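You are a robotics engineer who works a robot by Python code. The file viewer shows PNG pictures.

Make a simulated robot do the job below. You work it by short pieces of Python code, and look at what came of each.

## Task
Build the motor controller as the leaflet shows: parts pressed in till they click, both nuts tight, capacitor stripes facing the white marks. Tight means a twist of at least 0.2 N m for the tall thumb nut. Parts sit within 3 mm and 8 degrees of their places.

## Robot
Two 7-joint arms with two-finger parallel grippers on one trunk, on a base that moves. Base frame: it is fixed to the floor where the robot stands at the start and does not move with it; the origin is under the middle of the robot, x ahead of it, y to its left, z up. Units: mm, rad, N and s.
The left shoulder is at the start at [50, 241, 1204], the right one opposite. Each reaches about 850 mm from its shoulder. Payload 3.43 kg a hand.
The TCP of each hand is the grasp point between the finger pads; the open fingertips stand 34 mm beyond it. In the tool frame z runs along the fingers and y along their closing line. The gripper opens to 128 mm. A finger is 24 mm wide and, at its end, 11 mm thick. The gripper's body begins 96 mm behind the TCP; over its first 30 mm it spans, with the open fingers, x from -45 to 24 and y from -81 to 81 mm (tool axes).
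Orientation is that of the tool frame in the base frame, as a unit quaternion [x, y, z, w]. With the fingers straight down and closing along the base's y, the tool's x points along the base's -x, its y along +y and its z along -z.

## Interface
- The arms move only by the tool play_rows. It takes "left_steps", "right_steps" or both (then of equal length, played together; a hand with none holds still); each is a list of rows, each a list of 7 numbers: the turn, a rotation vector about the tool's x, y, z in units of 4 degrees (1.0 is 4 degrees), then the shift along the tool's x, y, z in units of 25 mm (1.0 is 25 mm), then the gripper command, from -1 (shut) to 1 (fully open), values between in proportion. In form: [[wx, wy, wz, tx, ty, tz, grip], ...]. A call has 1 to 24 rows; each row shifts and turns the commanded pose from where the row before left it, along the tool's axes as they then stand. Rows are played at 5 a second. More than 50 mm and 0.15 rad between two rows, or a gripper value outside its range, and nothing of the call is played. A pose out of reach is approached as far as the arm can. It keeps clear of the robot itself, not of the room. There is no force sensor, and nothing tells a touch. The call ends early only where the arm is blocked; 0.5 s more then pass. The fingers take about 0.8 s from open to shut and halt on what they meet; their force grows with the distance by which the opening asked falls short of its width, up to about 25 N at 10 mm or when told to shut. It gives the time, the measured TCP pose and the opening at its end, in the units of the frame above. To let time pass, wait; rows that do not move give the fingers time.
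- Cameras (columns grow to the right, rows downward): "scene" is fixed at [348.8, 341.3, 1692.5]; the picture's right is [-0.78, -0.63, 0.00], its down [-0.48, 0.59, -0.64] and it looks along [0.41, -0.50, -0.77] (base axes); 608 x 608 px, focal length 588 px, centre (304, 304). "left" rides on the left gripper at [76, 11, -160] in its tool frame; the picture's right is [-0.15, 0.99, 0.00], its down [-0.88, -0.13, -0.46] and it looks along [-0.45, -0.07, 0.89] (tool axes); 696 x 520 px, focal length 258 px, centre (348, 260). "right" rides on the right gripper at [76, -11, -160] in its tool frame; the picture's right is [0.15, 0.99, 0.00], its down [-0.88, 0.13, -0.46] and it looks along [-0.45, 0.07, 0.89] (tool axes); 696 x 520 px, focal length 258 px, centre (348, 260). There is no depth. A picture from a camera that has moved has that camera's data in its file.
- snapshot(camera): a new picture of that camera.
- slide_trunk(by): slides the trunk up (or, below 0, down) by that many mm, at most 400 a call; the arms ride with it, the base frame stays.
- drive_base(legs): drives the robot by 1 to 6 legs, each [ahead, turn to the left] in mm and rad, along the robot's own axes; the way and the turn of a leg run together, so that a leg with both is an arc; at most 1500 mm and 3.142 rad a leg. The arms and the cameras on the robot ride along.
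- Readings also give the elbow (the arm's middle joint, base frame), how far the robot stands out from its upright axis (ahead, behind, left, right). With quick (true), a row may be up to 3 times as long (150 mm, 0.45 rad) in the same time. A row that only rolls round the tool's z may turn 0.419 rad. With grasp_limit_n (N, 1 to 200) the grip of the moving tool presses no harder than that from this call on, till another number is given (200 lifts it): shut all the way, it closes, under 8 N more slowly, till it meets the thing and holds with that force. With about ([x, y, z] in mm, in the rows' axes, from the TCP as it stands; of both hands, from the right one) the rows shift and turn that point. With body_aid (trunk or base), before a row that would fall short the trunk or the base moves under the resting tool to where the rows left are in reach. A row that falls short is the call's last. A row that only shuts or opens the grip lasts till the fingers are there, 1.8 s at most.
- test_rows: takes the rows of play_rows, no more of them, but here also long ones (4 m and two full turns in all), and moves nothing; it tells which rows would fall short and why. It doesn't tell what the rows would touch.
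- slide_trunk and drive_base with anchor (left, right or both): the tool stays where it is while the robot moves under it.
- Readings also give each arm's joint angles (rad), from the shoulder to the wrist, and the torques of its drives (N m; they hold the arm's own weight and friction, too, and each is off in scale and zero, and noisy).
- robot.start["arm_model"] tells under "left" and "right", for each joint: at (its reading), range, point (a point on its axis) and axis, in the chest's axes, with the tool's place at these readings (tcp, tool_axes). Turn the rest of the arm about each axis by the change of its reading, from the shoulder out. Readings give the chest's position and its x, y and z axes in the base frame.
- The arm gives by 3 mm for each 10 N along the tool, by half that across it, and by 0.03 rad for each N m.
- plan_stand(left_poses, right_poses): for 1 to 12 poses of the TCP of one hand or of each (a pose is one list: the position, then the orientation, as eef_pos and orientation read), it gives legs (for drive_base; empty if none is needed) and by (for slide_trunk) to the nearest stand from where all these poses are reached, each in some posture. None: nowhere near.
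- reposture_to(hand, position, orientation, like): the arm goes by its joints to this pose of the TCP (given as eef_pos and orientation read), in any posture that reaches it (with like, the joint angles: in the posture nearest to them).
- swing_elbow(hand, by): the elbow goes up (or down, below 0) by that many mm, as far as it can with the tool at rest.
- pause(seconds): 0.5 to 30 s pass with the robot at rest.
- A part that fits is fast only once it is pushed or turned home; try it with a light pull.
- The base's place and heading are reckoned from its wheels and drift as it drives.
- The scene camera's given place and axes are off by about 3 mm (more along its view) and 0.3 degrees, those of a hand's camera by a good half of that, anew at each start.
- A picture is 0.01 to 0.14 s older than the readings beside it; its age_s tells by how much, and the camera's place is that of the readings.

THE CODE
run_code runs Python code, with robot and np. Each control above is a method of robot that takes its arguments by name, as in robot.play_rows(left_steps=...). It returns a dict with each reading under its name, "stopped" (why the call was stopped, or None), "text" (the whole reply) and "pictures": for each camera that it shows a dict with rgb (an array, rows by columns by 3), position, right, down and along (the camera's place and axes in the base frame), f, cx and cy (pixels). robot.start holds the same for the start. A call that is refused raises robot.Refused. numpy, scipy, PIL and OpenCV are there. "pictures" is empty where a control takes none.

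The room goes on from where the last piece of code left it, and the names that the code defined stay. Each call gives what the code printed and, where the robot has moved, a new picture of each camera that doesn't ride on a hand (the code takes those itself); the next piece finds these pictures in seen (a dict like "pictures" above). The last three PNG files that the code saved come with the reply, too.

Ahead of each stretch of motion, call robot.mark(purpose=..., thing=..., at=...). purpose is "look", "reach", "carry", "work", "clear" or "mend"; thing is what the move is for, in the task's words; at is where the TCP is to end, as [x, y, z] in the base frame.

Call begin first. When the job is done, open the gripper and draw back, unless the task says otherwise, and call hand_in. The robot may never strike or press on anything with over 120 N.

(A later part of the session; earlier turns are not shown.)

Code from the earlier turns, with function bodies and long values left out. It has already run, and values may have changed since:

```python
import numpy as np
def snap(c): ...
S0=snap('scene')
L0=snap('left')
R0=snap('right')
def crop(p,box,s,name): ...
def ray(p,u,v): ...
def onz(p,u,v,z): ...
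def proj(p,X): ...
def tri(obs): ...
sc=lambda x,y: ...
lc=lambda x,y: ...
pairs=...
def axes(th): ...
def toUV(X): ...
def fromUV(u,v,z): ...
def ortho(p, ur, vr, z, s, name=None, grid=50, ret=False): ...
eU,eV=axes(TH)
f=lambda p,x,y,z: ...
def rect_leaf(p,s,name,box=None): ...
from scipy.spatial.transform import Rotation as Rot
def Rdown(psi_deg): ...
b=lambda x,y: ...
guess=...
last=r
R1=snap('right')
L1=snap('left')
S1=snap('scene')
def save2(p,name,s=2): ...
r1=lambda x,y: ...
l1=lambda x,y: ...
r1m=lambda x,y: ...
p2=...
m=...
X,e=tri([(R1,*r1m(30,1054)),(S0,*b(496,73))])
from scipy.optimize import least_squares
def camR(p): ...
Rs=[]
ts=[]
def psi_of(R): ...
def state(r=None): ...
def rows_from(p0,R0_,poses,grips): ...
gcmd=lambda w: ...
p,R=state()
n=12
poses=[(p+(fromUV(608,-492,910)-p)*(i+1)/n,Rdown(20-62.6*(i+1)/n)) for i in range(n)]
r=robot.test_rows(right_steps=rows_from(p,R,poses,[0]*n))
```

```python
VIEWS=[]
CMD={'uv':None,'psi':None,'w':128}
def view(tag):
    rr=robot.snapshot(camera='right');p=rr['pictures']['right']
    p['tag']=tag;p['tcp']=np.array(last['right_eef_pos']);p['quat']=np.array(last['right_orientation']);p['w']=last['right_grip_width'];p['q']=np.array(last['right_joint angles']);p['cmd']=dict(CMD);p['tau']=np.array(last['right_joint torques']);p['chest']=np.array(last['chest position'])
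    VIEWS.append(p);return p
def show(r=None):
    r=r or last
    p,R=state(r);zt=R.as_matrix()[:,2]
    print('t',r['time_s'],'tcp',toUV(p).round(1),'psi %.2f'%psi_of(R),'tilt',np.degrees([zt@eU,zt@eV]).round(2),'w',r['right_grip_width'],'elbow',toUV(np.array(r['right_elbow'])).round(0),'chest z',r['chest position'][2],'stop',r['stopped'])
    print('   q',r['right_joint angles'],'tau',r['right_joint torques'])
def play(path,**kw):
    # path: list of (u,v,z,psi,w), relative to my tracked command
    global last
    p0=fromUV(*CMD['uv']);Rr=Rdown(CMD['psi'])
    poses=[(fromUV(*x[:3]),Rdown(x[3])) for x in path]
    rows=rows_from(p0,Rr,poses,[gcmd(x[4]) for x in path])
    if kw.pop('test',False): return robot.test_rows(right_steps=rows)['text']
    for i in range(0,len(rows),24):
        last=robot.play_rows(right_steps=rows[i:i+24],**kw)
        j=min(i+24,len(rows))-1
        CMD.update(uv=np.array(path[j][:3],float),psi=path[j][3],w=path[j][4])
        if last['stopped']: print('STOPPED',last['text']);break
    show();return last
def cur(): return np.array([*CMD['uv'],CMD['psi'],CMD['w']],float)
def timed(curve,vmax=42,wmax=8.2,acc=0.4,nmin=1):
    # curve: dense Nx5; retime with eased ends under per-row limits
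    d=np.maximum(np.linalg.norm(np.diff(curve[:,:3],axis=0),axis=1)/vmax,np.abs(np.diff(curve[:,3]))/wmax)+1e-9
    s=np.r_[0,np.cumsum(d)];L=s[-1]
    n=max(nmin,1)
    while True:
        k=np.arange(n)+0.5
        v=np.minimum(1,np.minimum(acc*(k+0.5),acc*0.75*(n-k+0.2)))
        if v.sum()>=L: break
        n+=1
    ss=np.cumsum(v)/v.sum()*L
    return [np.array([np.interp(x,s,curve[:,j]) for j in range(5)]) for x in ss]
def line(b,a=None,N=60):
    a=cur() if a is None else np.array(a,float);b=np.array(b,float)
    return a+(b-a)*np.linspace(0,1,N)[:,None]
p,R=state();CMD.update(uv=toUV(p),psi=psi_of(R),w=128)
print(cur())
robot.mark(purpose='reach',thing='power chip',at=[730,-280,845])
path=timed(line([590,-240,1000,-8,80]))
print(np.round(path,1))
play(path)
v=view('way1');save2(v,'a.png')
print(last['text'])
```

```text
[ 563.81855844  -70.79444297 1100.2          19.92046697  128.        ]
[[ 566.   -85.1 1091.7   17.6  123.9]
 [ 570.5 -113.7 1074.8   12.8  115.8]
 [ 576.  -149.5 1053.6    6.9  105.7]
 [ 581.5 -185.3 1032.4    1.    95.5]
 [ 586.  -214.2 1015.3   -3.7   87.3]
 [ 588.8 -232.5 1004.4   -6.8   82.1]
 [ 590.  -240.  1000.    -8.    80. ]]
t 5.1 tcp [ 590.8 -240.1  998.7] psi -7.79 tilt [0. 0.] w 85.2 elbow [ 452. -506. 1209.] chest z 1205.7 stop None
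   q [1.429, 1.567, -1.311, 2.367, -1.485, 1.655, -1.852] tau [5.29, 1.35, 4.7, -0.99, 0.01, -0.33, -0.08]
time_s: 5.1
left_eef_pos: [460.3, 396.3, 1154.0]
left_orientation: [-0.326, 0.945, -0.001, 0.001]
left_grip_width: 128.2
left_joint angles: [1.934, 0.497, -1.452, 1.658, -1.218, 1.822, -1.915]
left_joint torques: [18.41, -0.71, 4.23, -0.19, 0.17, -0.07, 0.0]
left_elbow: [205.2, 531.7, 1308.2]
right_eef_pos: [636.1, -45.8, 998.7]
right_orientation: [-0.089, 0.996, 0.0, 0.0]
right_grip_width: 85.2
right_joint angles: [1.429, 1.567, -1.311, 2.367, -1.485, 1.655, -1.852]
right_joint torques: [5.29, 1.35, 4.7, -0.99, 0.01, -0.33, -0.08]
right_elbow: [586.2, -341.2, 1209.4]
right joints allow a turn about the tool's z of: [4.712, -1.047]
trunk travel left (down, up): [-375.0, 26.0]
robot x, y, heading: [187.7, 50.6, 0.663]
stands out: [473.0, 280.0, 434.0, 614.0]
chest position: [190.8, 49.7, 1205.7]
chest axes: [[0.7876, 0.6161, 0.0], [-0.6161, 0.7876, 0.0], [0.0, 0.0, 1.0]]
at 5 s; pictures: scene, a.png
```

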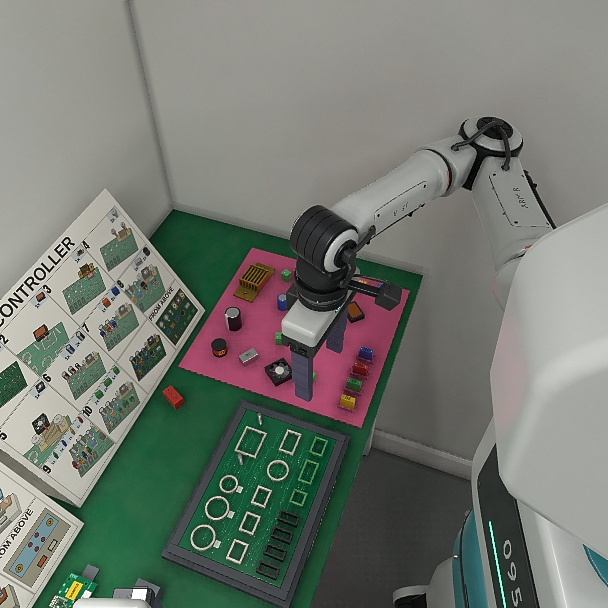

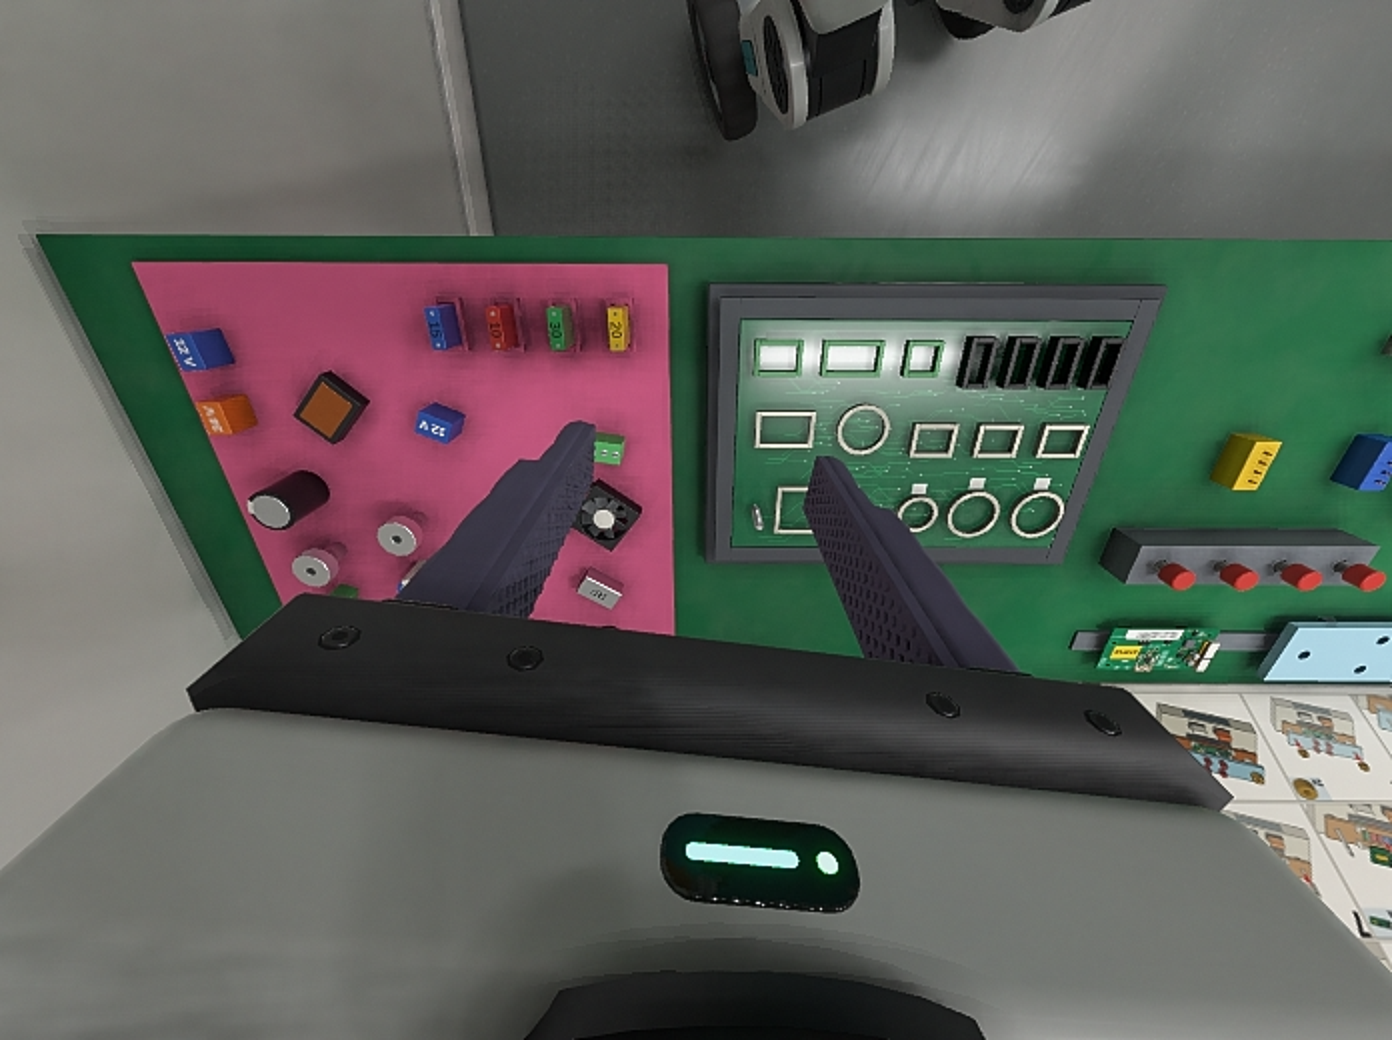

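```python
W1=VIEWS[-1]
rr=robot.snapshot(camera='right');print(rr['text'])
crop(W1,(60,130,340,310),5,'a.png')
crop(W1,(345,135,590,290),6,'b.png')
crop(W1,(140,178,192,228),20,'c.png')
```

```text
taken
at 5 s; pictures: a.png, b.png, c.png
```

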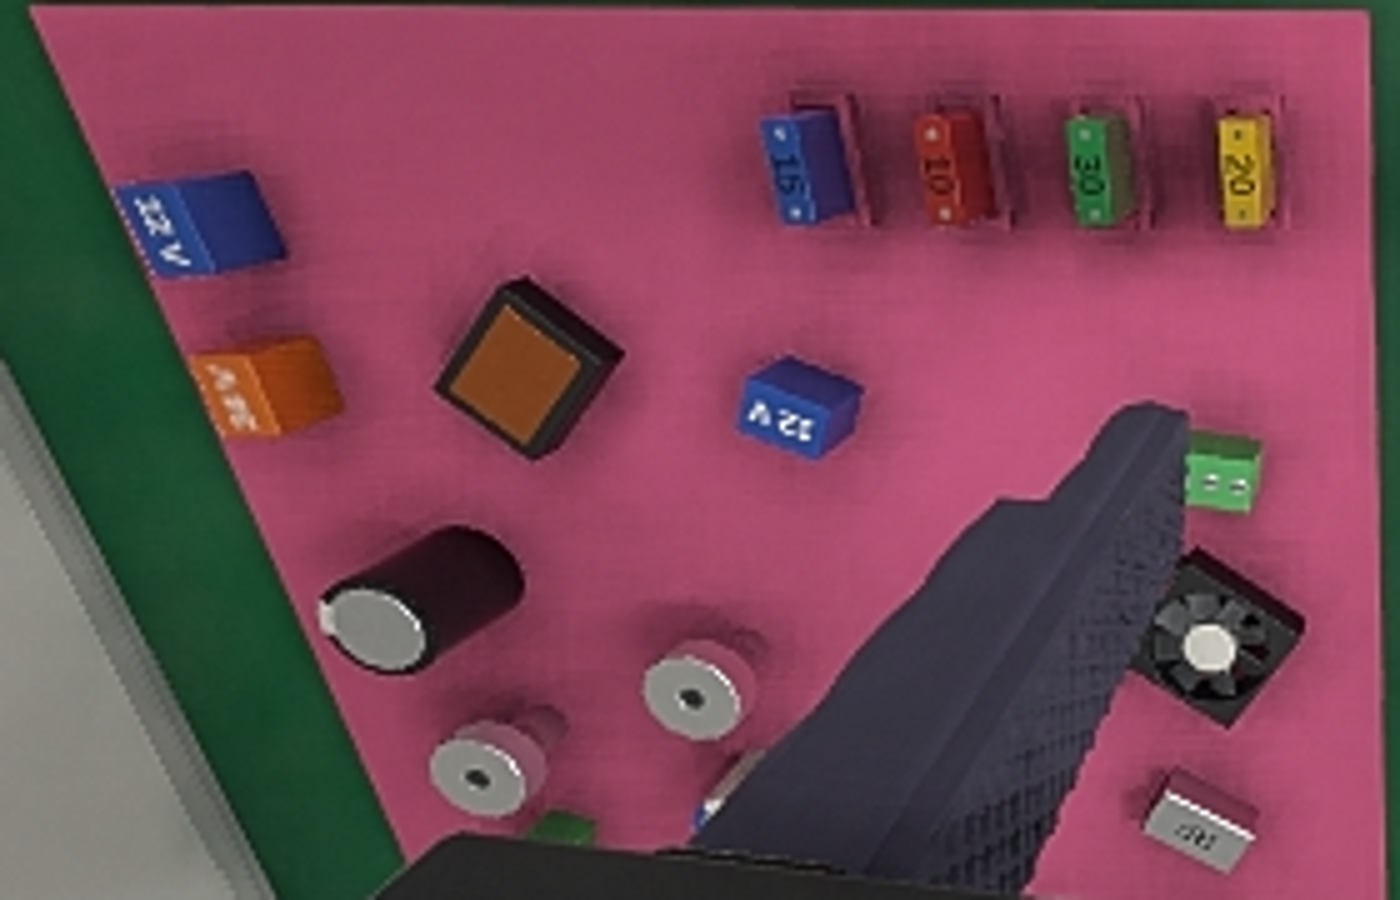

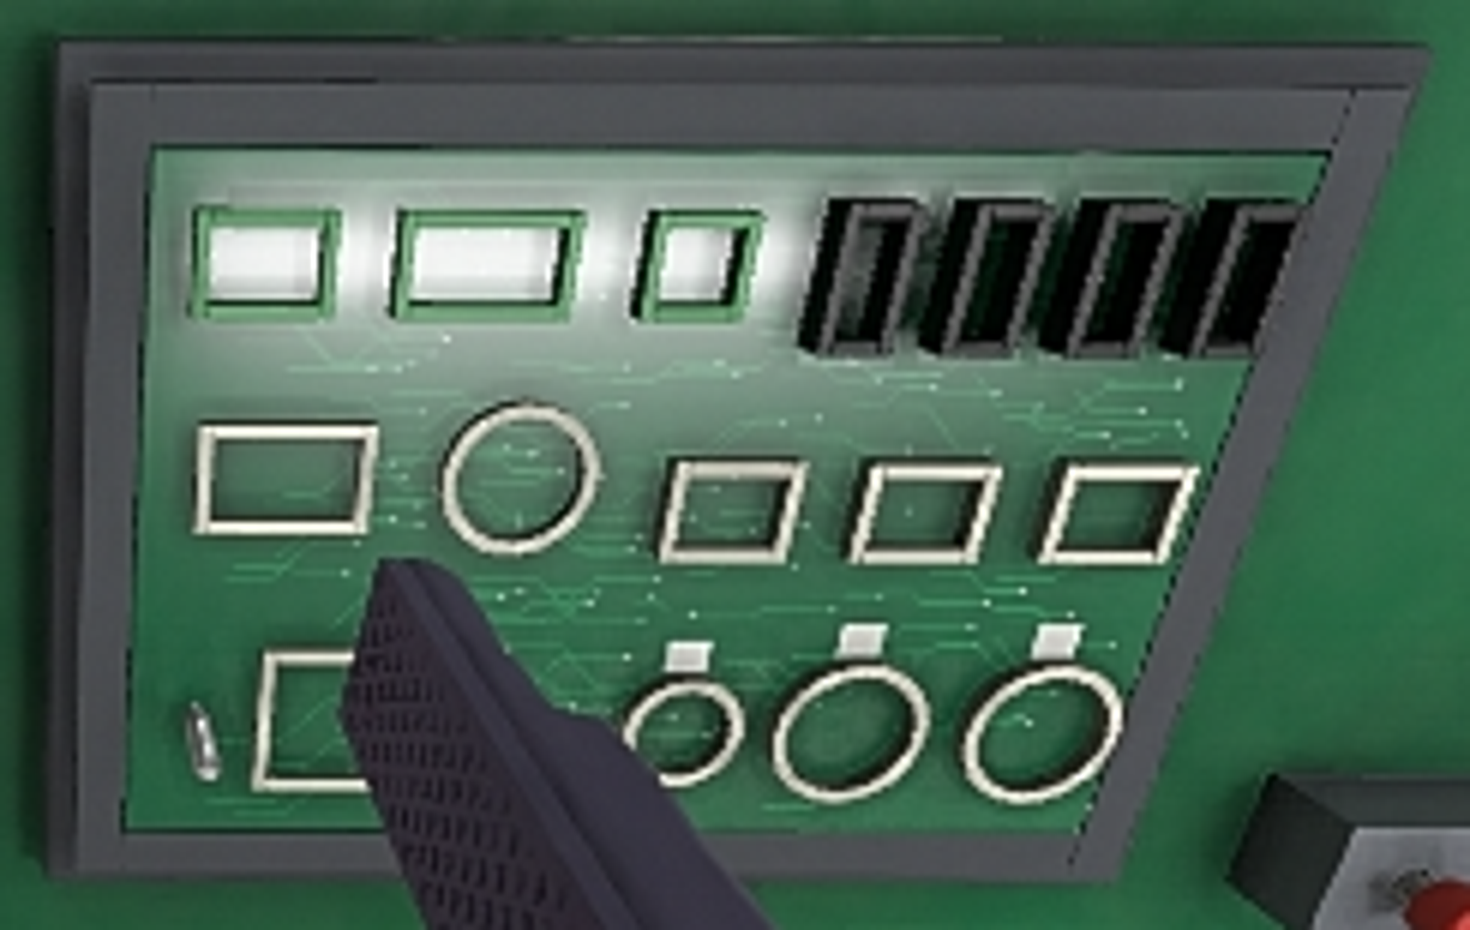

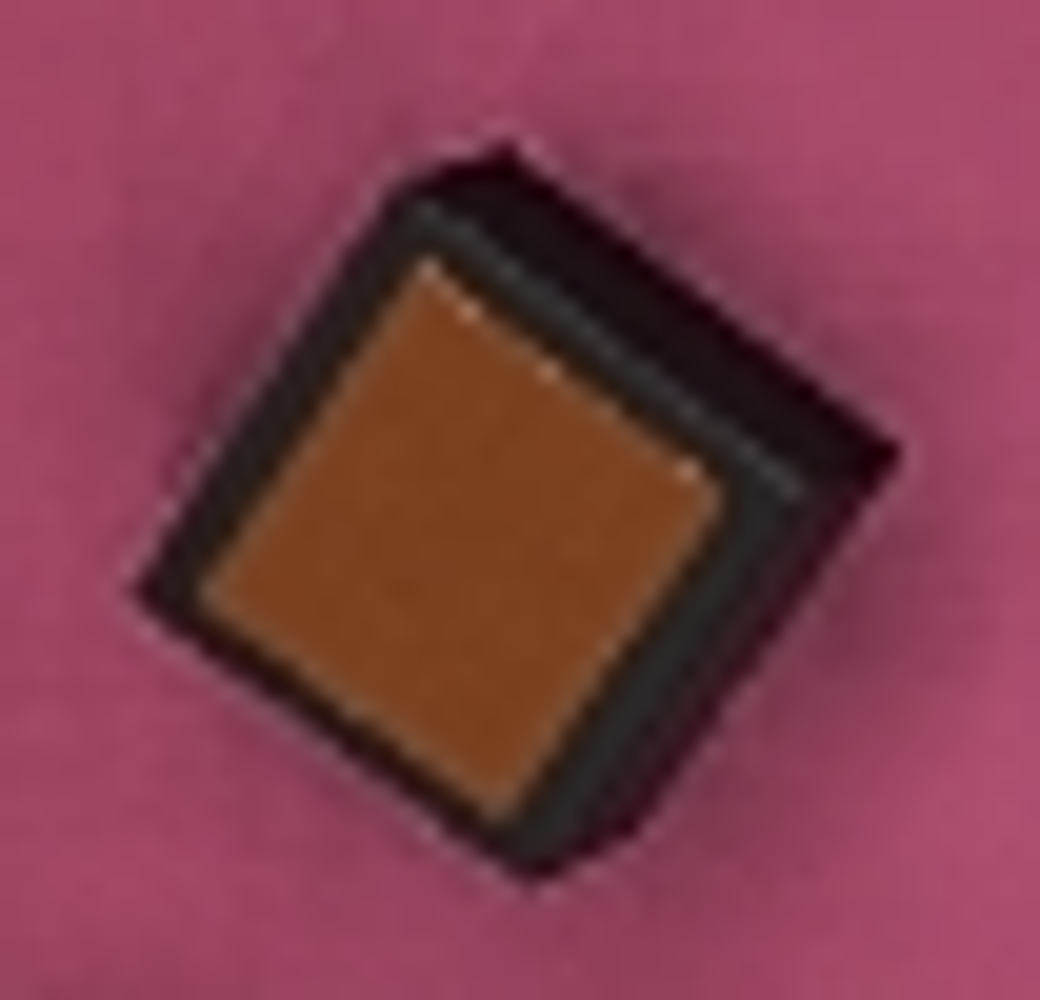

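```python
c=lambda x,y:(140+x/20,178+y/20)
cs=[(c(428,255),r1m(382,246)),(c(728,487),r1m(448,355)),(c(497,822),r1m(351,402)),(c(197,597),r1m(277,297))]
P=[]
for a,bb in cs:
    X,e=tri([(W1,*a),(R1,*bb)]);P.append(toUV(X));print(toUV(X).round(1),e)
P=np.array([toUV(onz(W1,*a,820)) for a,_ in cs]);print(P.round(1),P.mean(0))
d=P[3]-P[0]+P[2]-P[1];print('long',np.degrees(np.arctan2(d[1],d[0])),np.linalg.norm(d)/2)
d=P[1]-P[0]+P[2]-P[3];print('short',np.degrees(np.arctan2(d[1],d[0])),np.linalg.norm(d)/2)
path=timed(line([606,-486,905,-43,50]))
play(path)
v=view('chip_hover');save2(v,'a.png')
```

```text
[ 586.1 -480.   821.6] [array([ 0. , -0.2]), array([-0. ,  0.2])]
[ 602.8 -468.5  816.7] [array([0. , 0.1]), array([ 0.1, -0.1])]
[ 627.9 -495.8  809.9] [array([ 0.1, -0.3]), array([-0.2,  0.2])]
[ 610.1 -505.3  818.1] [array([ 0. , -0.1]), array([0., 0.])]
[[ 586.8 -481.2  820. ]
 [ 601.7 -466.2  820. ]
 [ 625.  -488.7  820. ]
 [ 609.6 -503.8  820. ]] [ 605.75969689 -484.99961604  820.        ]
long -44.38048656719389 32.21435111088559
short 44.74958500612201 21.417503076964394
t 7.5 tcp [ 606.9 -486.7  904.4] psi -42.82 tilt [0. 0.] w 50.1 elbow [ 321. -534. 1223.] chest z 1207.3 stop None
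   q [1.388, 1.998, -1.677, 1.878, -1.581, 1.286, -2.166] tau [-0.13, 3.2, 7.26, -0.43, -0.06, -0.23, -0.05]
at 7 s; pictures: scene, a.png
```

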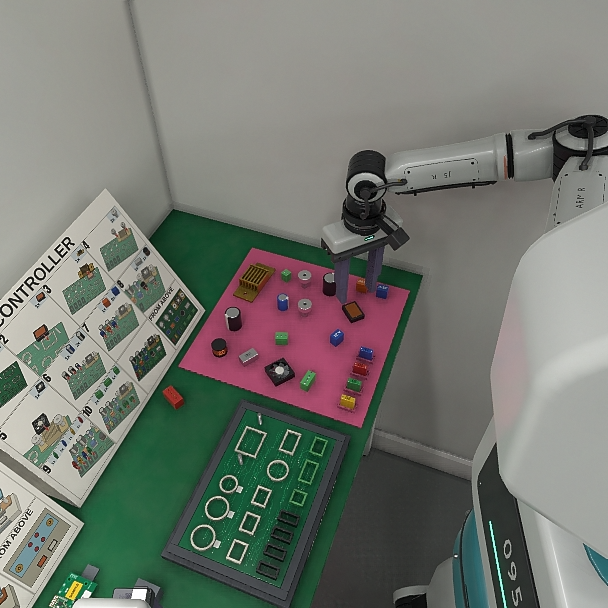

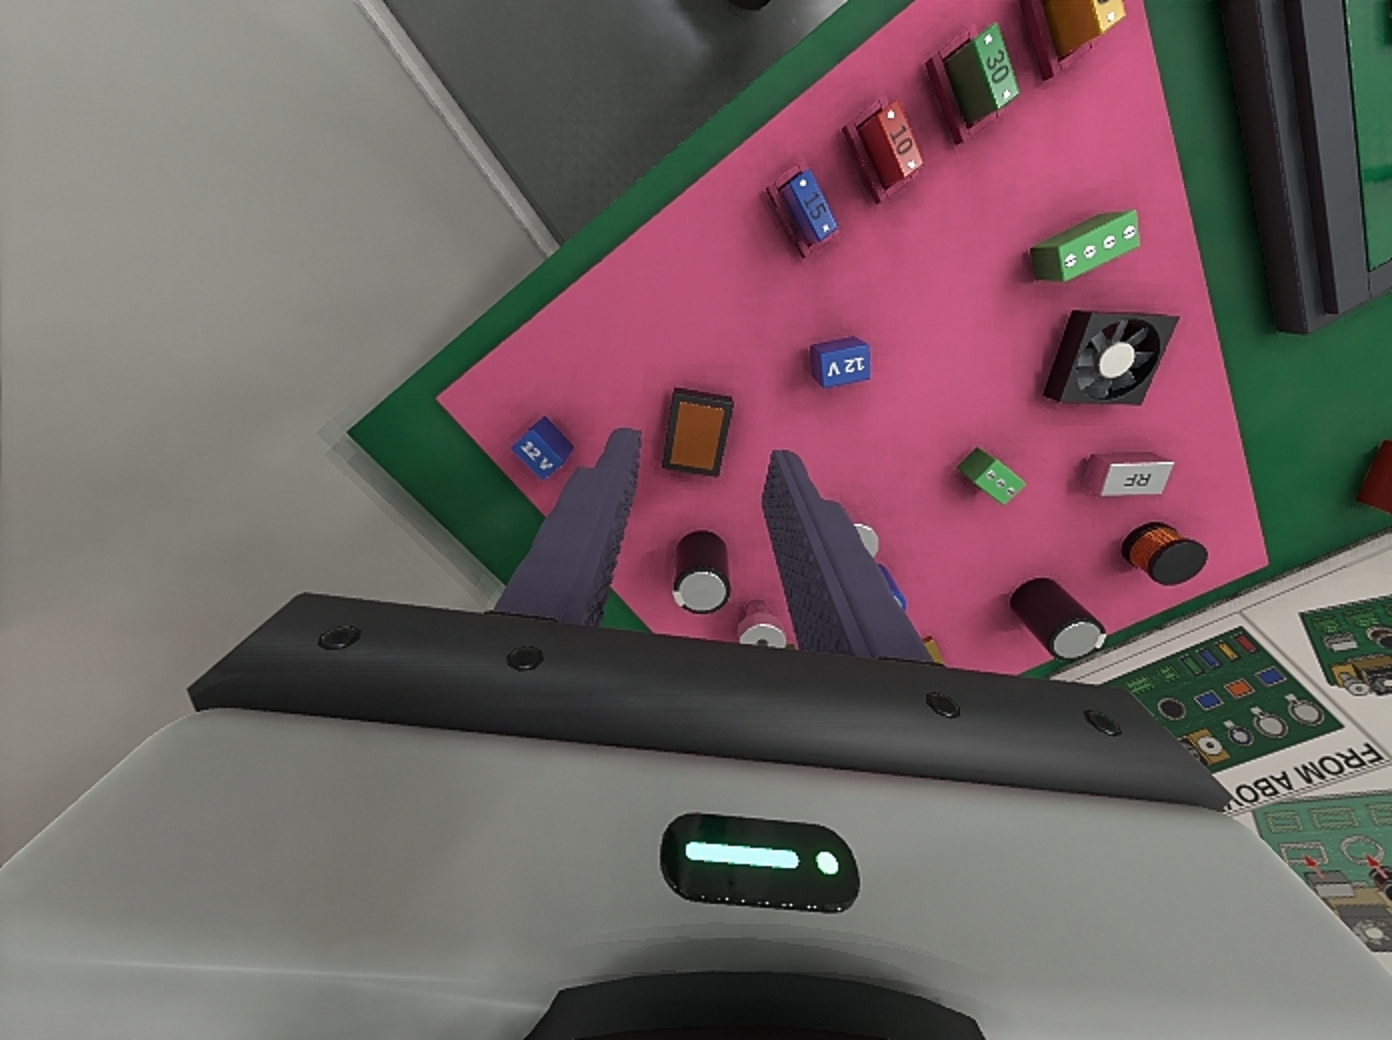

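```python
H1=VIEWS[-1]
ortho(W1,(530,720),(-235,45),826,5,'a.png',grid=10)
ortho(H1,(520,860),(-600,-260),825,4,'b.png',grid=20)
crop(H1,(270,185,440,320),8,'c.png')
import os; print(os.cpu_count())
```

```text
2
at 7 s; pictures: a.png, b.png, c.png
```

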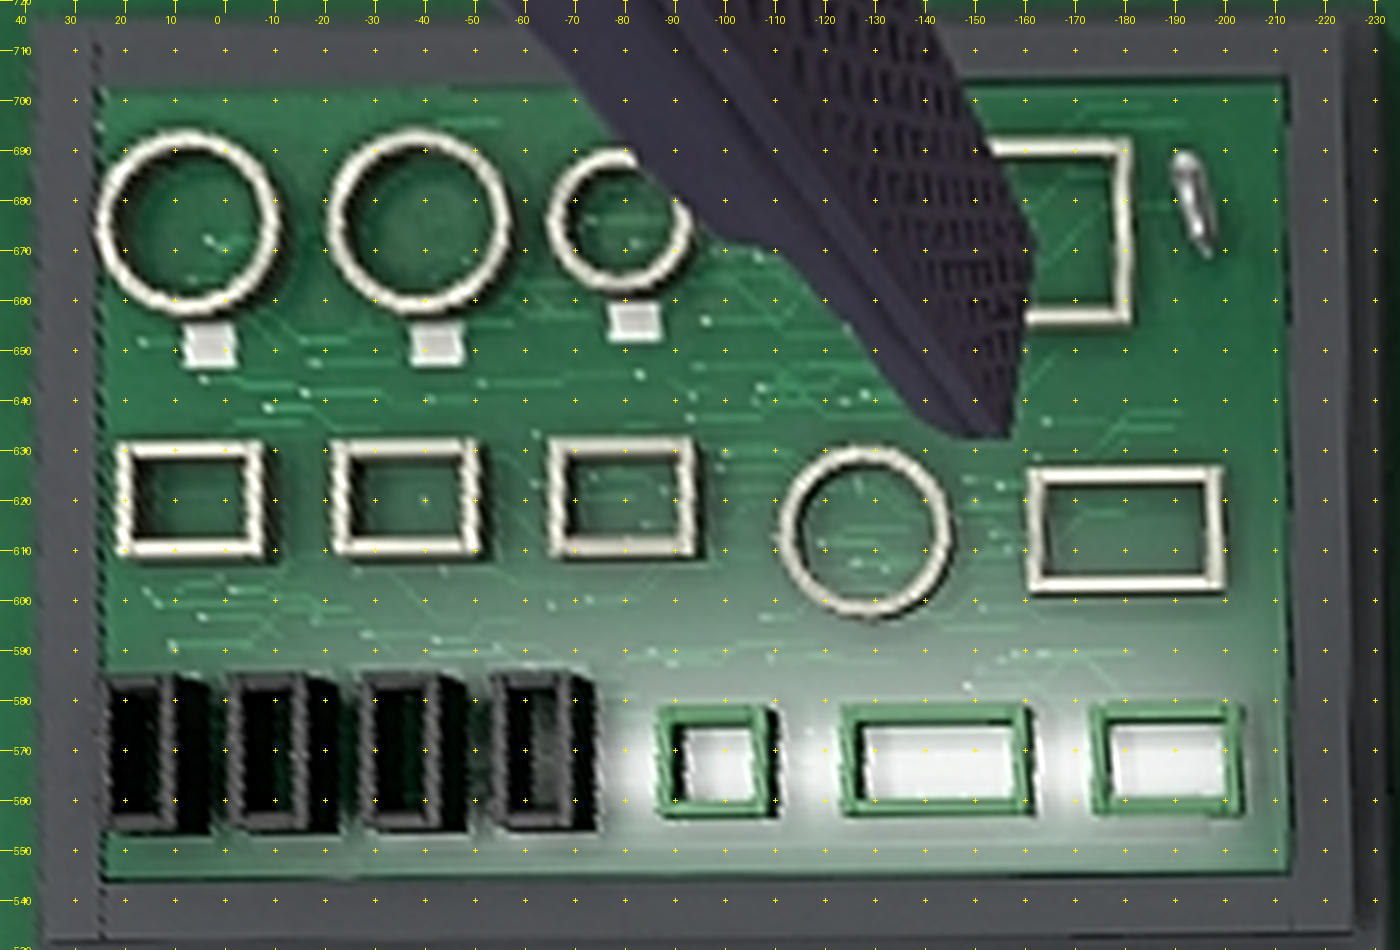

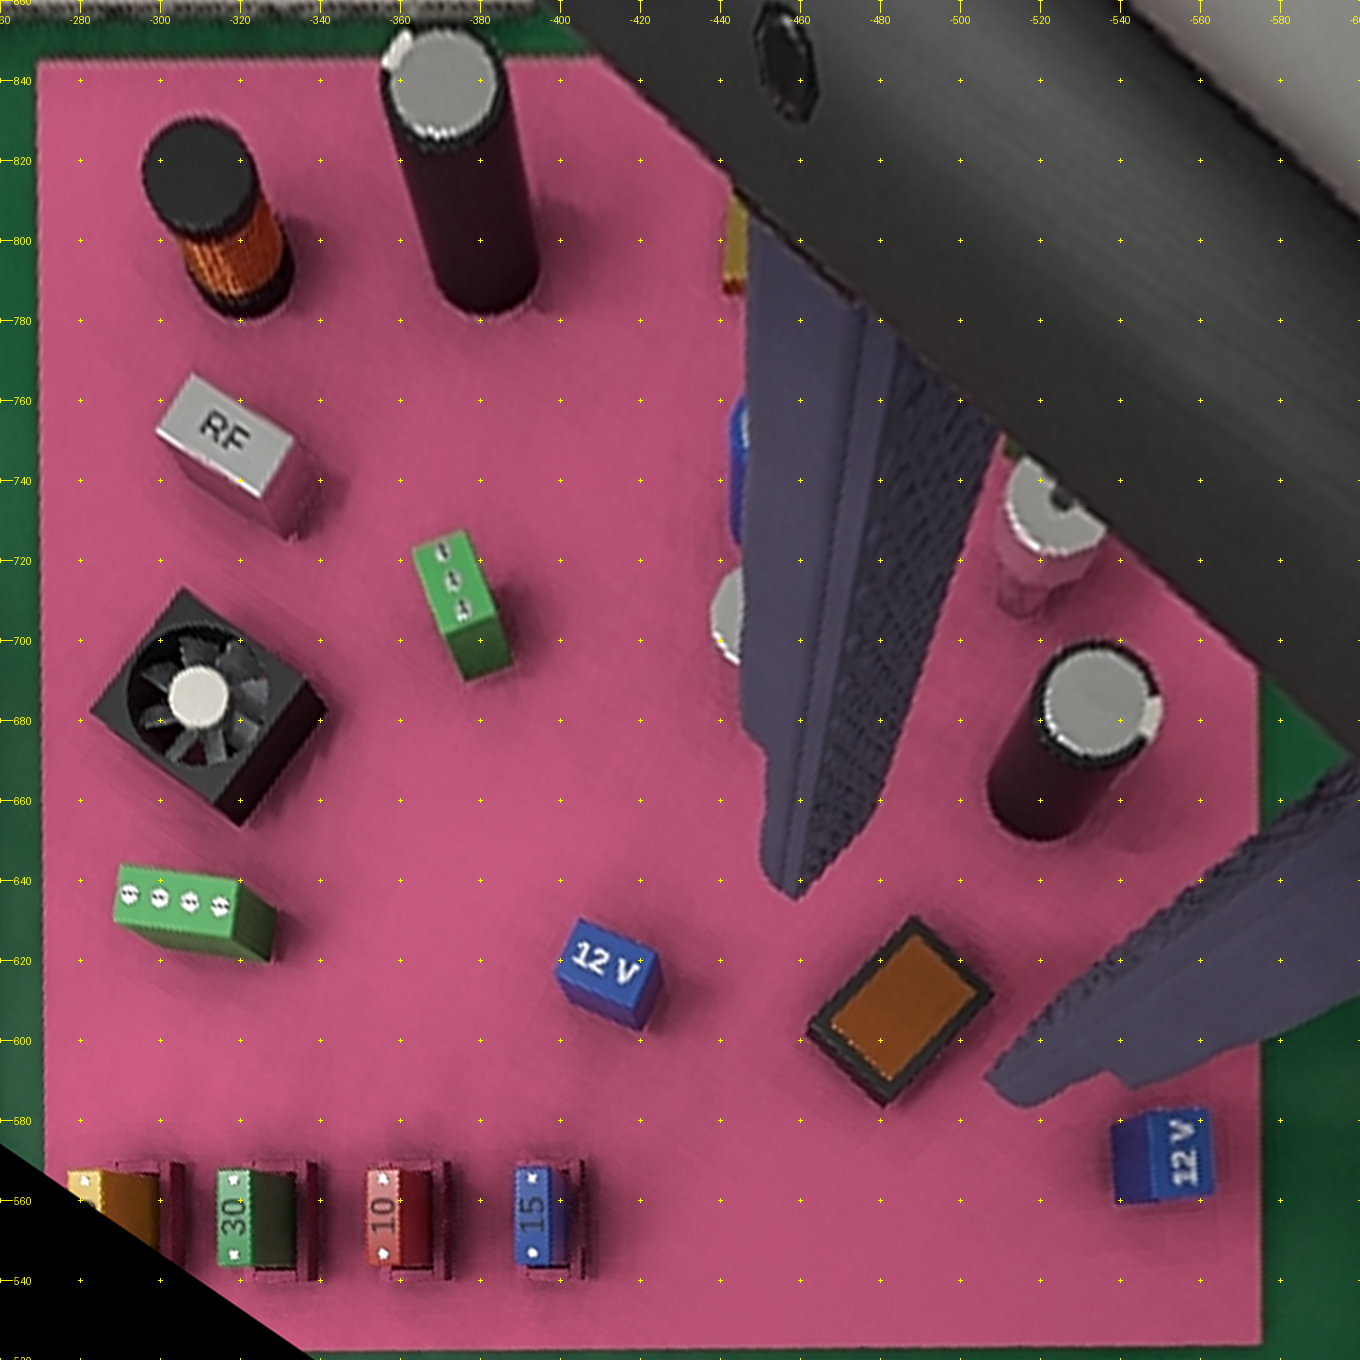

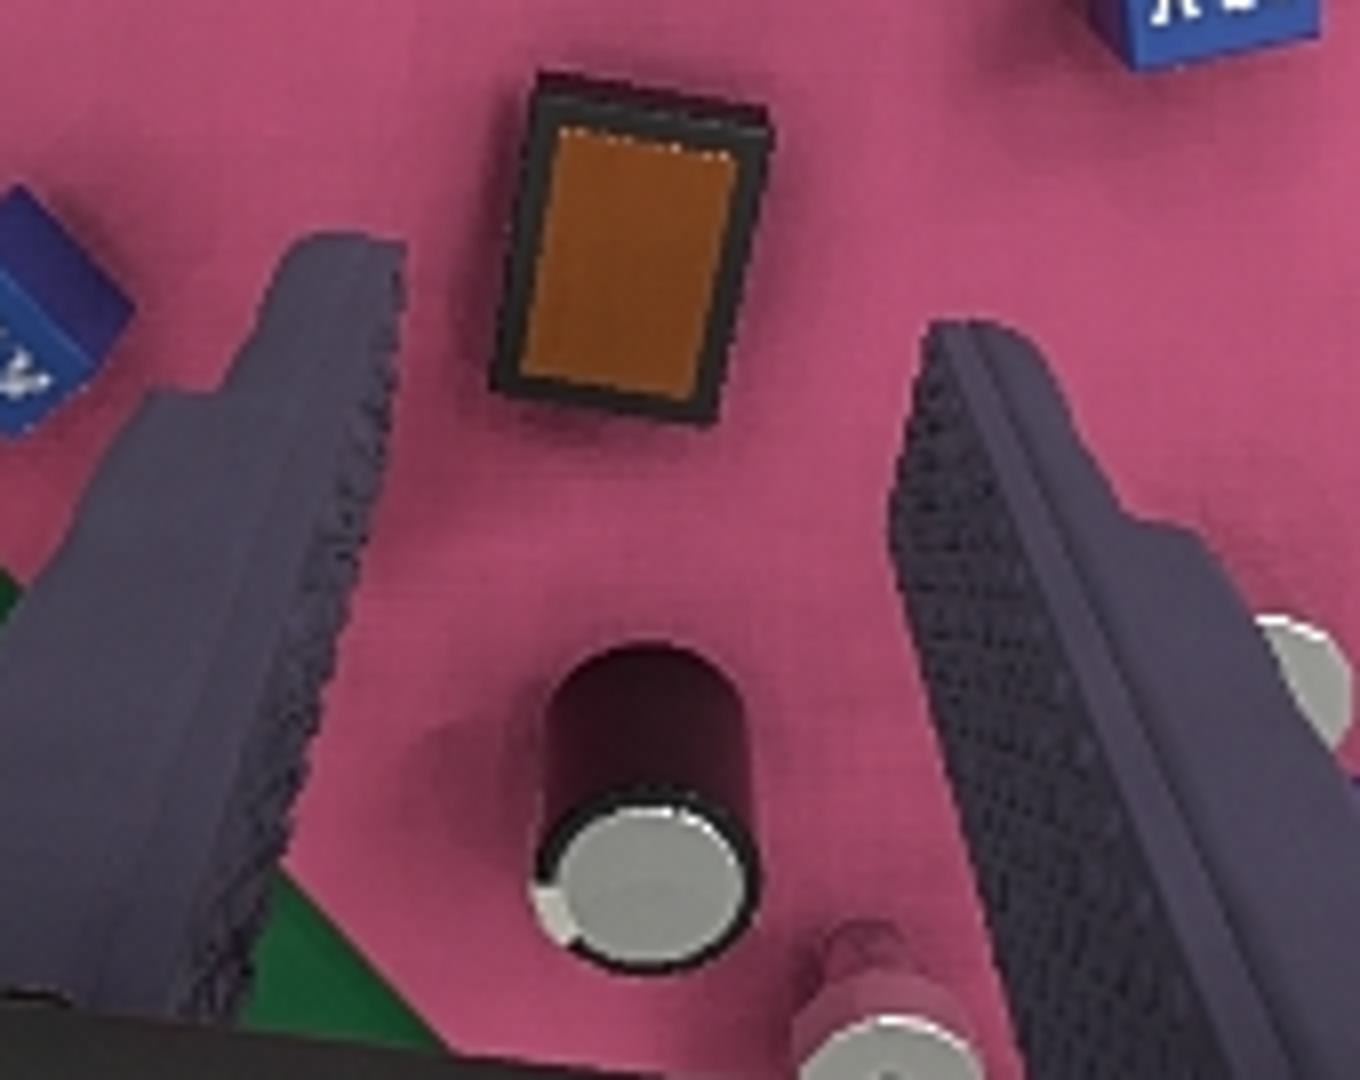

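```python
lib = r'''
import numpy as np, cv2
from scipy.spatial.transform import Rotation as Rot
from PIL import Image, ImageDraw
SS=6
def cproj(cam,X):
    R,t,f,cx,cy=cam
    Y=(np.asarray(X,float)-t)@R
    return np.stack([cx+f*Y[...,0]/Y[...,2],cy+f*Y[...,1]/Y[...,2]],-1)
def cray(cam,u,v):
    R,t,f,cx,cy=cam
    d=R@np.array([(u-cx)/f,(v-cy)/f,1.]);return t,d/np.linalg.norm(d)
def conz(cam,u,v,z,ax=2):
    o,d=cray(cam,u,v);return o+d*(z-o[ax])/d[ax]
def cmove(cam,d):
    return (Rot.from_rotvec(d[3:6]).as_matrix()@cam[0],cam[1]+d[:3])+tuple(cam[2:])
def rect(u,v,a,lx,ly,ox=0,oy=0):
    c,s=np.cos(np.radians(a)),np.sin(np.radians(a))
    q=np.array([[1,-1],[1,1],[-1,1],[-1,-1]])*[lx/2,ly/2]+[ox,oy]
    return q@np.array([[c,s],[-s,c]])+[u,v]
_A=np.arange(32)*2*np.pi/32;_C=np.stack([np.cos(_A),np.sin(_A)],1)
def circ(u,v,d): return _C*d/2+[u,v]
def prism(poly,z0,z1,inner=None): return (poly,z0,z1,inner)
def faces(prisms,cam,T=None):
    # list of (label, [contours px]) in painting order; T=(R,t) moves the object
    out=[];lab=1;t=cam[1]
    if T is not None:
        cam=(T[0].T@cam[0],T[0].T@(cam[1]-T[1]))+tuple(cam[2:]);t=cam[1]
    for poly,z0,z1,inner in prisms:
        tops=[]
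        for k,pl in enumerate((poly,inner)):
            if pl is None: continue
            n=len(pl);top=cproj(cam,np.c_[pl,np.full(n,z1)]);tops.append(top)
            if z1>z0:
                bot=cproj(cam,np.c_[pl,np.full(n,z0)])
                e=np.roll(pl,-1,0)-pl;vis=((t[0]-pl[:,0])*e[:,1]-(t[1]-pl[:,1])*e[:,0])*(1-2*k)>0
                for i in np.nonzero(vis)[0]:
                    j=(i+1)%n
                    out.append((lab+(i if n<=4 else 0),[np.array([top[i],top[j],bot[j],bot[i]])]))
                lab+=n if n<=4 else 1
        out.append((lab,tops));lab+=1
    return out,lab
def paint(fs,roi,shift=(0,0),ss=SS):
    x0,y0,x1,y1=roi
    L=np.zeros(((y1-y0)*ss,(x1-x0)*ss),np.uint8)
    off=np.array(shift)-[x0,y0]
    for lab,cs in fs:
        cv2.fillPoly(L,[np.round(((c+off)*ss-0.5)*16).astype(np.int32) for c in cs],int(lab),8,4)
    return L
def silhouette(prisms,cam,shape,T=None,M=None):
    if M is None: M=np.zeros(shape,np.uint8)
    if T is None:
        if ((np.r_[prisms[0][0][0],prisms[0][2]]-cam[1])@cam[0])[2]<40: return M
    for lab,cs in faces(prisms,cam,T)[0]:
        cv2.fillPoly(M,[np.round(np.clip(c-0.5,-5000,5000)*16).astype(np.int32) for c in cs],1,8,4)
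    return M
class Patch:
    def __init__(s,img,mask,roi,K,hp=2.0,psf=0.5):
        x0,y0,x1,y1=s.roi=roi;s.K=K;s.hp=hp;s.psf=psf
        s.I=img[y0:y1,x0:x1].astype(np.float32);s.m=(mask[y0:y1,x0:x1]==0).astype(np.float32)
        s.h,s.w=s.m.shape
        s.idx=(np.repeat(np.repeat(np.arange(s.h*s.w).reshape(s.h,s.w),SS,0),SS,1)*K).ravel()
        yy,xx=np.mgrid[:s.h,:s.w];s.gx=((xx-s.w/2)/30).astype(np.float32)[...,None];s.gy=((yy-s.h/2)/30).astype(np.float32)[...,None]
        s.setw(s.m)
    def setw(s,m):
        s.mm=m;s.nrm=cv2.GaussianBlur(m,(0,0),s.hp)[...,None]+1e-4;s.sel=m>0
        s.y=s.high(s.I)[s.sel]
    def high(s,A):
        B=cv2.GaussianBlur(A*s.mm[...,None],(0,0),s.hp).reshape(A.shape)
        return A-B/s.nrm
    def cover(s,fs,shift):
        L=paint(fs,s.roi,shift)
        A=(np.bincount(s.idx+L.ravel(),minlength=s.h*s.w*s.K).reshape(s.h,s.w,s.K)/SS**2).astype(np.float32)
        return cv2.GaussianBlur(A,(0,0),s.psf).reshape(A.shape)
    def band(s,A,r=2):
        e=(A.max(2)<0.9).astype(np.uint8)
        s.setw(s.m*cv2.dilate(e,cv2.getStructuringElement(cv2.MORPH_ELLIPSE,(2*r+1,2*r+1))))
    def solve(s,A):
        B=s.high(np.concatenate([A,A*s.gx,A*s.gy],2))[s.sel].astype(float)
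        N=B.T@B+np.diag([0.01]*s.K+[0.1]*(2*s.K));Ni=np.linalg.inv(N)
        c=Ni@(B.T@s.y);s.B,s.Ni,s.c=B,Ni,c
        return s.y-B@c
    def raw(s,A): return np.concatenate([A,A*s.gx,A*s.gy],2)@s.c.astype(np.float32)
    def pred(s,A): return s.high(s.raw(A))[s.sel]
def roi_of(fs,shape,m):
    q=np.concatenate([c for _,cs in fs for c in cs]);lo=np.floor(q.min(0)-m).astype(int);hi=np.ceil(q.max(0)+m).astype(int)
    return (max(lo[0],0),max(lo[1],0),min(hi[0],shape[1]),min(hi[1],shape[0]))
def search(img,mask,fs,K,rad):
    roi=roi_of(fs,mask.shape,rad+4)
    if roi[2]-roi[0]<8 or roi[3]-roi[1]<8: return None
    p=Patch(img,mask,roi,K,hp=3.0,psf=0.6);A=p.cover(fs,(0,0));p2=Patch(img,mask*0,roi,K,hp=3.0)
    B=p2.high(A);best=(1e18,None)
    for dy in range(-rad,rad+1):
        for dx in range(-rad,rad+1):
            b=np.roll(B,(dy,dx),(0,1))[p.sel];g=b.T@p.y
            e=-np.sum(g*np.linalg.solve(b.T@b+0.05*np.eye(K),g))
            if e<best[0]: best=(e,(dx,dy))
    return np.array(best[1],float)
def patch_sys(img,mask,cam,fn,P,names,docam=True,shift=(0,0),rad=0,steps=None,nshift=2,dbg=None,minfrac=0.35,hp=2.0):
    def F(P_,cam_):
        o=fn(P_)
        return faces(o[0],cam_,o[1]) if isinstance(o,tuple) else faces(o,cam_)
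    fs,K=F(P,cam);shift=np.array(shift,float)
    if rad:
        shift=search(img,mask,fs,K,rad)
        if shift is None: return None
    roi=roi_of([(l,[c+shift for c in cs]) for l,cs in fs],mask.shape,5)
    if roi[2]-roi[0]<8 or roi[3]-roi[1]<8 or (roi[2]-roi[0])*(roi[3]-roi[1])>60000: return None
    p=Patch(img,mask,roi,K,hp=hp)
    for it in range(nshift+1):
        A=p.cover(fs,shift);p.band(A)
        e=A.max(2)<0.9
        if p.sel.sum()<40 or (e&p.sel).sum()<minfrac*e.sum(): return None
        r=p.solve(A);h=0.25
        Js=[(p.pred(p.cover(fs,shift+d))-p.pred(p.cover(fs,shift-d)))/(2*h) for d in (np.array([h,0]),np.array([0,h]))]
        n=np.linalg.norm(r,axis=1);sg=max(np.sqrt(np.mean(n**2)/3),1.5);wt=1/np.sqrt(1+(n/(3*sg))**2)
        pj=lambda j:((j-p.B@(p.Ni@(p.B.T@j)))*wt[:,None]).ravel()
        rr=(r*wt[:,None]).ravel()
        if it<nshift:
            J=np.stack([pj(j) for j in Js],1);d=np.linalg.solve(J.T@J+1e-3*np.eye(2),J.T@rr);shift=shift+np.clip(d,-0.8,0.8)
    cols=[];q0=np.concatenate([cs[0] for _,cs in fs]).mean(0)
    dist=p_dist=None
    o=fn(P);pr,T=(o if isinstance(o,tuple) else (o,None));X=np.r_[pr[-1][0].mean(0),pr[-1][2]]
    if T is not None: X=T[0]@X+T[1]
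    dist=((X-cam[1])@cam[0])[2];mm=0.3*dist/cam[2]
    for nm in names:
        h=mm*(4 if nm.endswith('.a') or nm.endswith('.tu') or nm.endswith('.tv') else 2 if nm.split('.')[-1] in('d','l','w','z','h','di','li','wi') else 1)
        a=dict(P);a[nm]+=h;b=dict(P);b[nm]-=h
        cols.append(pj((p.pred(p.cover(F(a,cam)[0],shift))-p.pred(p.cover(F(b,cam)[0],shift)))/(2*h)))
    Js=[pj(j) for j in Js]
    if docam:
        for k in range(6):
            d=np.zeros(6);d[k]=1e-3 if k<3 else 1e-6
            dq=(cproj(cmove(cam,d),X)-cproj(cam,X))/d[k]
            cols.append(Js[0]*dq[0]+Js[1]*dq[1])
    J=np.stack(cols+Js,1)/(sg*2.5);rr=rr/(sg*2.5)
    if dbg is not None:
        dbg.append((p,fs,shift.copy()))
    return J.T@J,J.T@rr,shift,sg
def marg(H,g,shift,sig):
    H=H.copy();g=g.copy();H[-2:,-2:]+=np.eye(2)/sig**2;g[-2:]-=shift/sig**2
    Ki=np.linalg.inv(H[-2:,-2:]);B=H[:-2,-2:]
    return H[:-2,:-2]-B@Ki@B.T,g[:-2]-B@Ki@g[-2:]
def overlay(img,cam,objs,box,s,name=None,col=(255,255,0),extra=None):
    im=Image.fromarray(img).crop(box);im=np.array(im.resize((int(im.width*s),int(im.height*s)),Image.BICUBIC))
    for o in objs:
        pr,T=(o if isinstance(o,tuple) else (o,None))
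        fs,K=faces(pr,cam,T)
        L=paint(fs,box,ss=int(s)).astype(np.int16)
        e=np.zeros(L.shape,bool);e[:-1]|=L[1:]!=L[:-1];e[:,:-1]|=L[:,1:]!=L[:,:-1]
        im[e]=(0.35*im[e]+0.65*np.array(col)).astype(np.uint8)
    if extra is not None:
        for q in extra:
            x,y=((np.array(q)-box[:2])*s).astype(int);cv2.drawMarker(im,(int(x),int(y)),(0,255,255),cv2.MARKER_CROSS,9,1)
    if name: Image.fromarray(im).save(name)
    return im
'''
open('vl.py','w').write(lib);exec(lib)
B2T=np.stack([eU,eV,[0,0,1.]])
def cam_of(p): return (B2T@camR(p),B2T@p['position'],p['f'],p['cx'],p['cy'])
Rm0=np.mean([Rot.from_quat(q).as_matrix().T@camR(p) for p,q in ((R0,robot.start['right_orientation']),(R1,[-0.325,0.946,0.001,0]),(W1,W1['quat']),(H1,H1['quat']))],0)
U_,_,Vt=np.linalg.svd(Rm0);Rm0=U_@Vt;print(Rm0.T.round(4))
for p in VIEWS: print(Rot.from_quat(p['quat']).inv().apply(p['position']-p['tcp']).round(1))
camT=(Rm0,np.array([76,-11,-160.]),257.7,348,260)
for (x,y),yy in (((407,243),-25.05),((930,323),25.05),((890,500),25.05),((1010,1080),25.05),((235,1020),-25.05)):
    print(conz(camT,270+x/8,185+y/8,yy,1).round(1))
crop(R1,(225,195,290,280),12,'a.png');crop(R1,(415,220,480,305),12,'b.png')
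```

```text
[[ 0.1468  0.9892  0.0001]
 [-0.8803  0.1307 -0.456 ]
 [-0.4511  0.0669  0.89  ]]
[  78.   -10.8 -159.4]
[  76.8  -10.  -159.8]
[  2.3 -25.   67.3]
[18.8 25.  14.9]
[ 1.4 25.  14.8]
[ -4.2  25.  -60. ]
[-23.3 -25.  -39.8]
at 7 s; pictures: a.png, b.png
```

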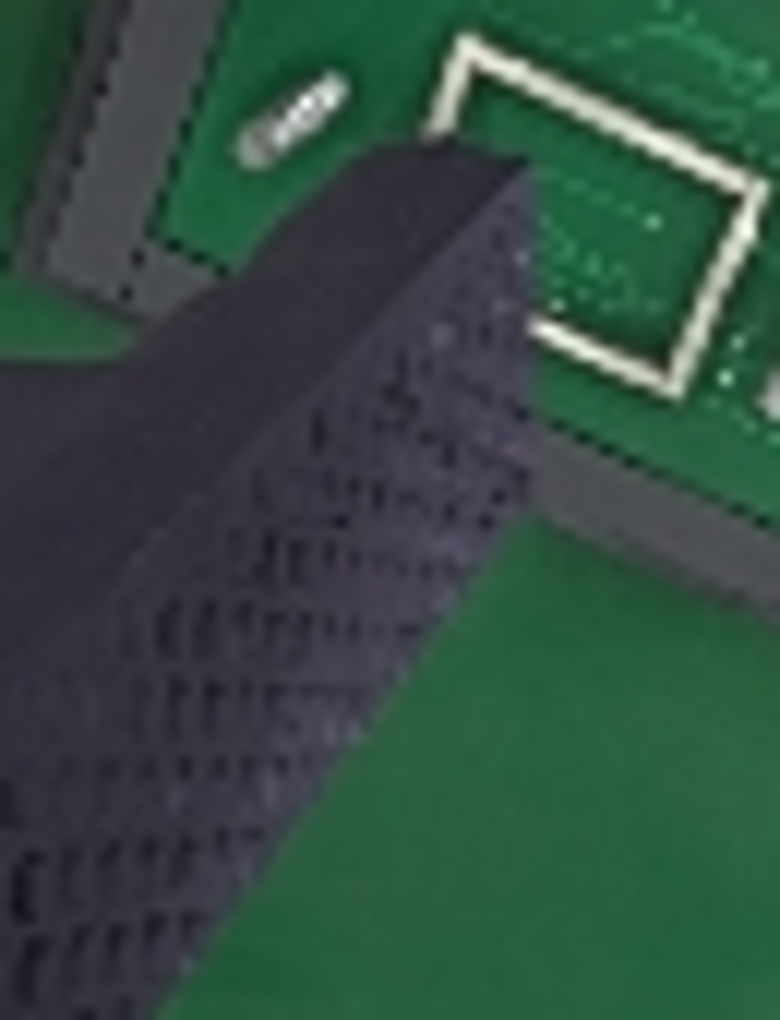

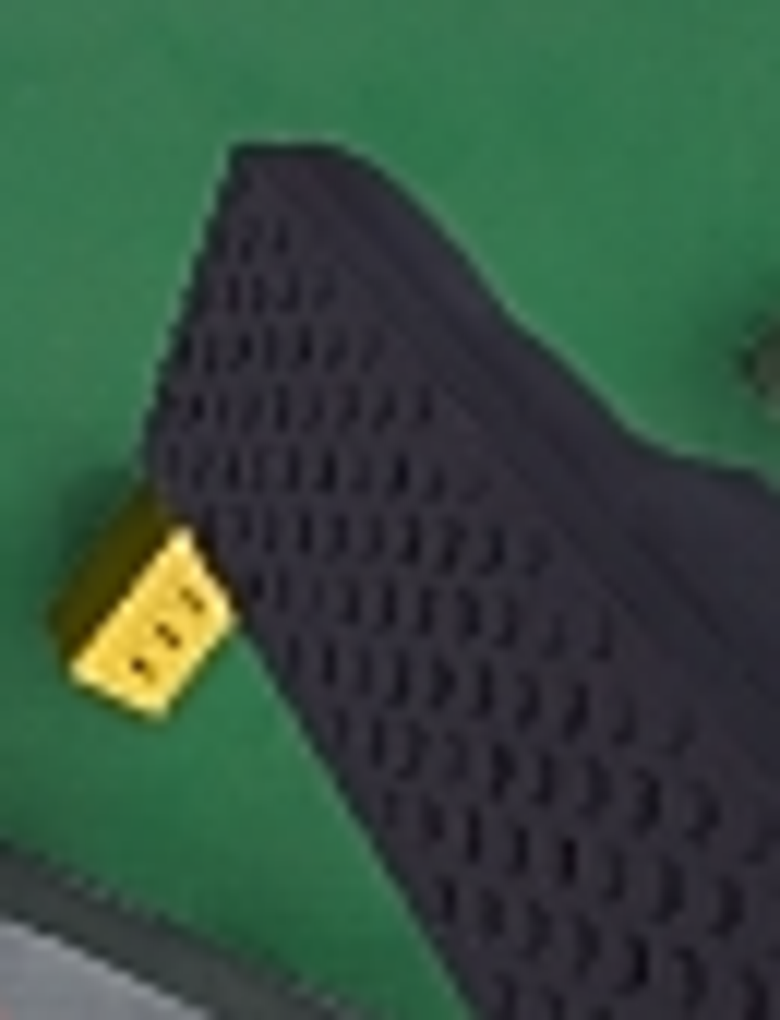

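```python
fo=[((1,-1,127.9),(269.2,208.2)),((-1,-1,127.9),(269.4,237.1)),((1,1,127.9),(434.3,232.2)),((-1,1,127.9),(426.9,258.3)),
    ((1,-1,50.1),(320.9,215.4)),((1,1,50.1),(386.3,225.4)),((-1,1,50.1),(381.3,247.5))]
def res(x):
    cam=cmove(camT,x[:6]);out=[]
    for (sx,sy,w),px in fo:
        out+=list((cproj(cam,[sx*x[6],sy*(w/2+x[7]),34])-px)/0.4)
    return np.r_[out,x[:3]/2.0,x[3:6]/0.004,x[7]/1.0]
s=least_squares(res,np.r_[np.zeros(6),11,0]);print(s.x.round(4),(res(s.x)[:14]*0.4).round(2))
camF=cmove(camT,s.x[:6])
for px,yy in (((225+160/12,195+1020/12),-64),((415+480/12,220+1020/12),64),((225+0/12,195+640/12),-64),((415+780/12,220+790/12),64)):
    print(conz(camF,*px,yy,1).round(1))
for px in ((270+330/8,185+232/8),(270+290/8,185+250/8),(270+220/8,185+392/8),(270+150/8,185+392/8),(270+0/8,185+610/8),(270+1000/8,185+325/8),(270+1045/8,185+360/8),(270+1125/8,185+512/8),(270+1195/8,185+530/8),(270+1360/8,185+790/8)):
    print('outline',conz(camF,*px,12,0).round(1))
```

```text
[-2.1895 -2.4956  2.1367  0.001  -0.0008  0.0024 11.1039  0.8124] [ 0.38  0.42 -0.01 -1.49  0.32 -0.37 -0.2  -1.63 -0.28  0.4   0.2  -0.34 -0.53  3.02]
[-11.1 -64.  -33.3]
[-11.1  64.  -31.8]
[ 15.  -64.  -46.7]
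[ 12.   64.  -45.9]
outline [ 12.  -32.9  32.4]
outline [ 12.  -35.7  25.5]
outline [ 12.  -35.9 -10.2]
outline [ 12.  -40.9 -12. ]
outline [ 12.  -42.4 -48.2]
outline [12.  32.3 32.8]
outline [12.  35.2 24.3]
outline [12.  35.4 -9.7]
outline [ 12.   40.6 -11.4]
outline [ 12.   41.7 -49. ]
at 7 s; pictures: none, as the robot has not moved
```

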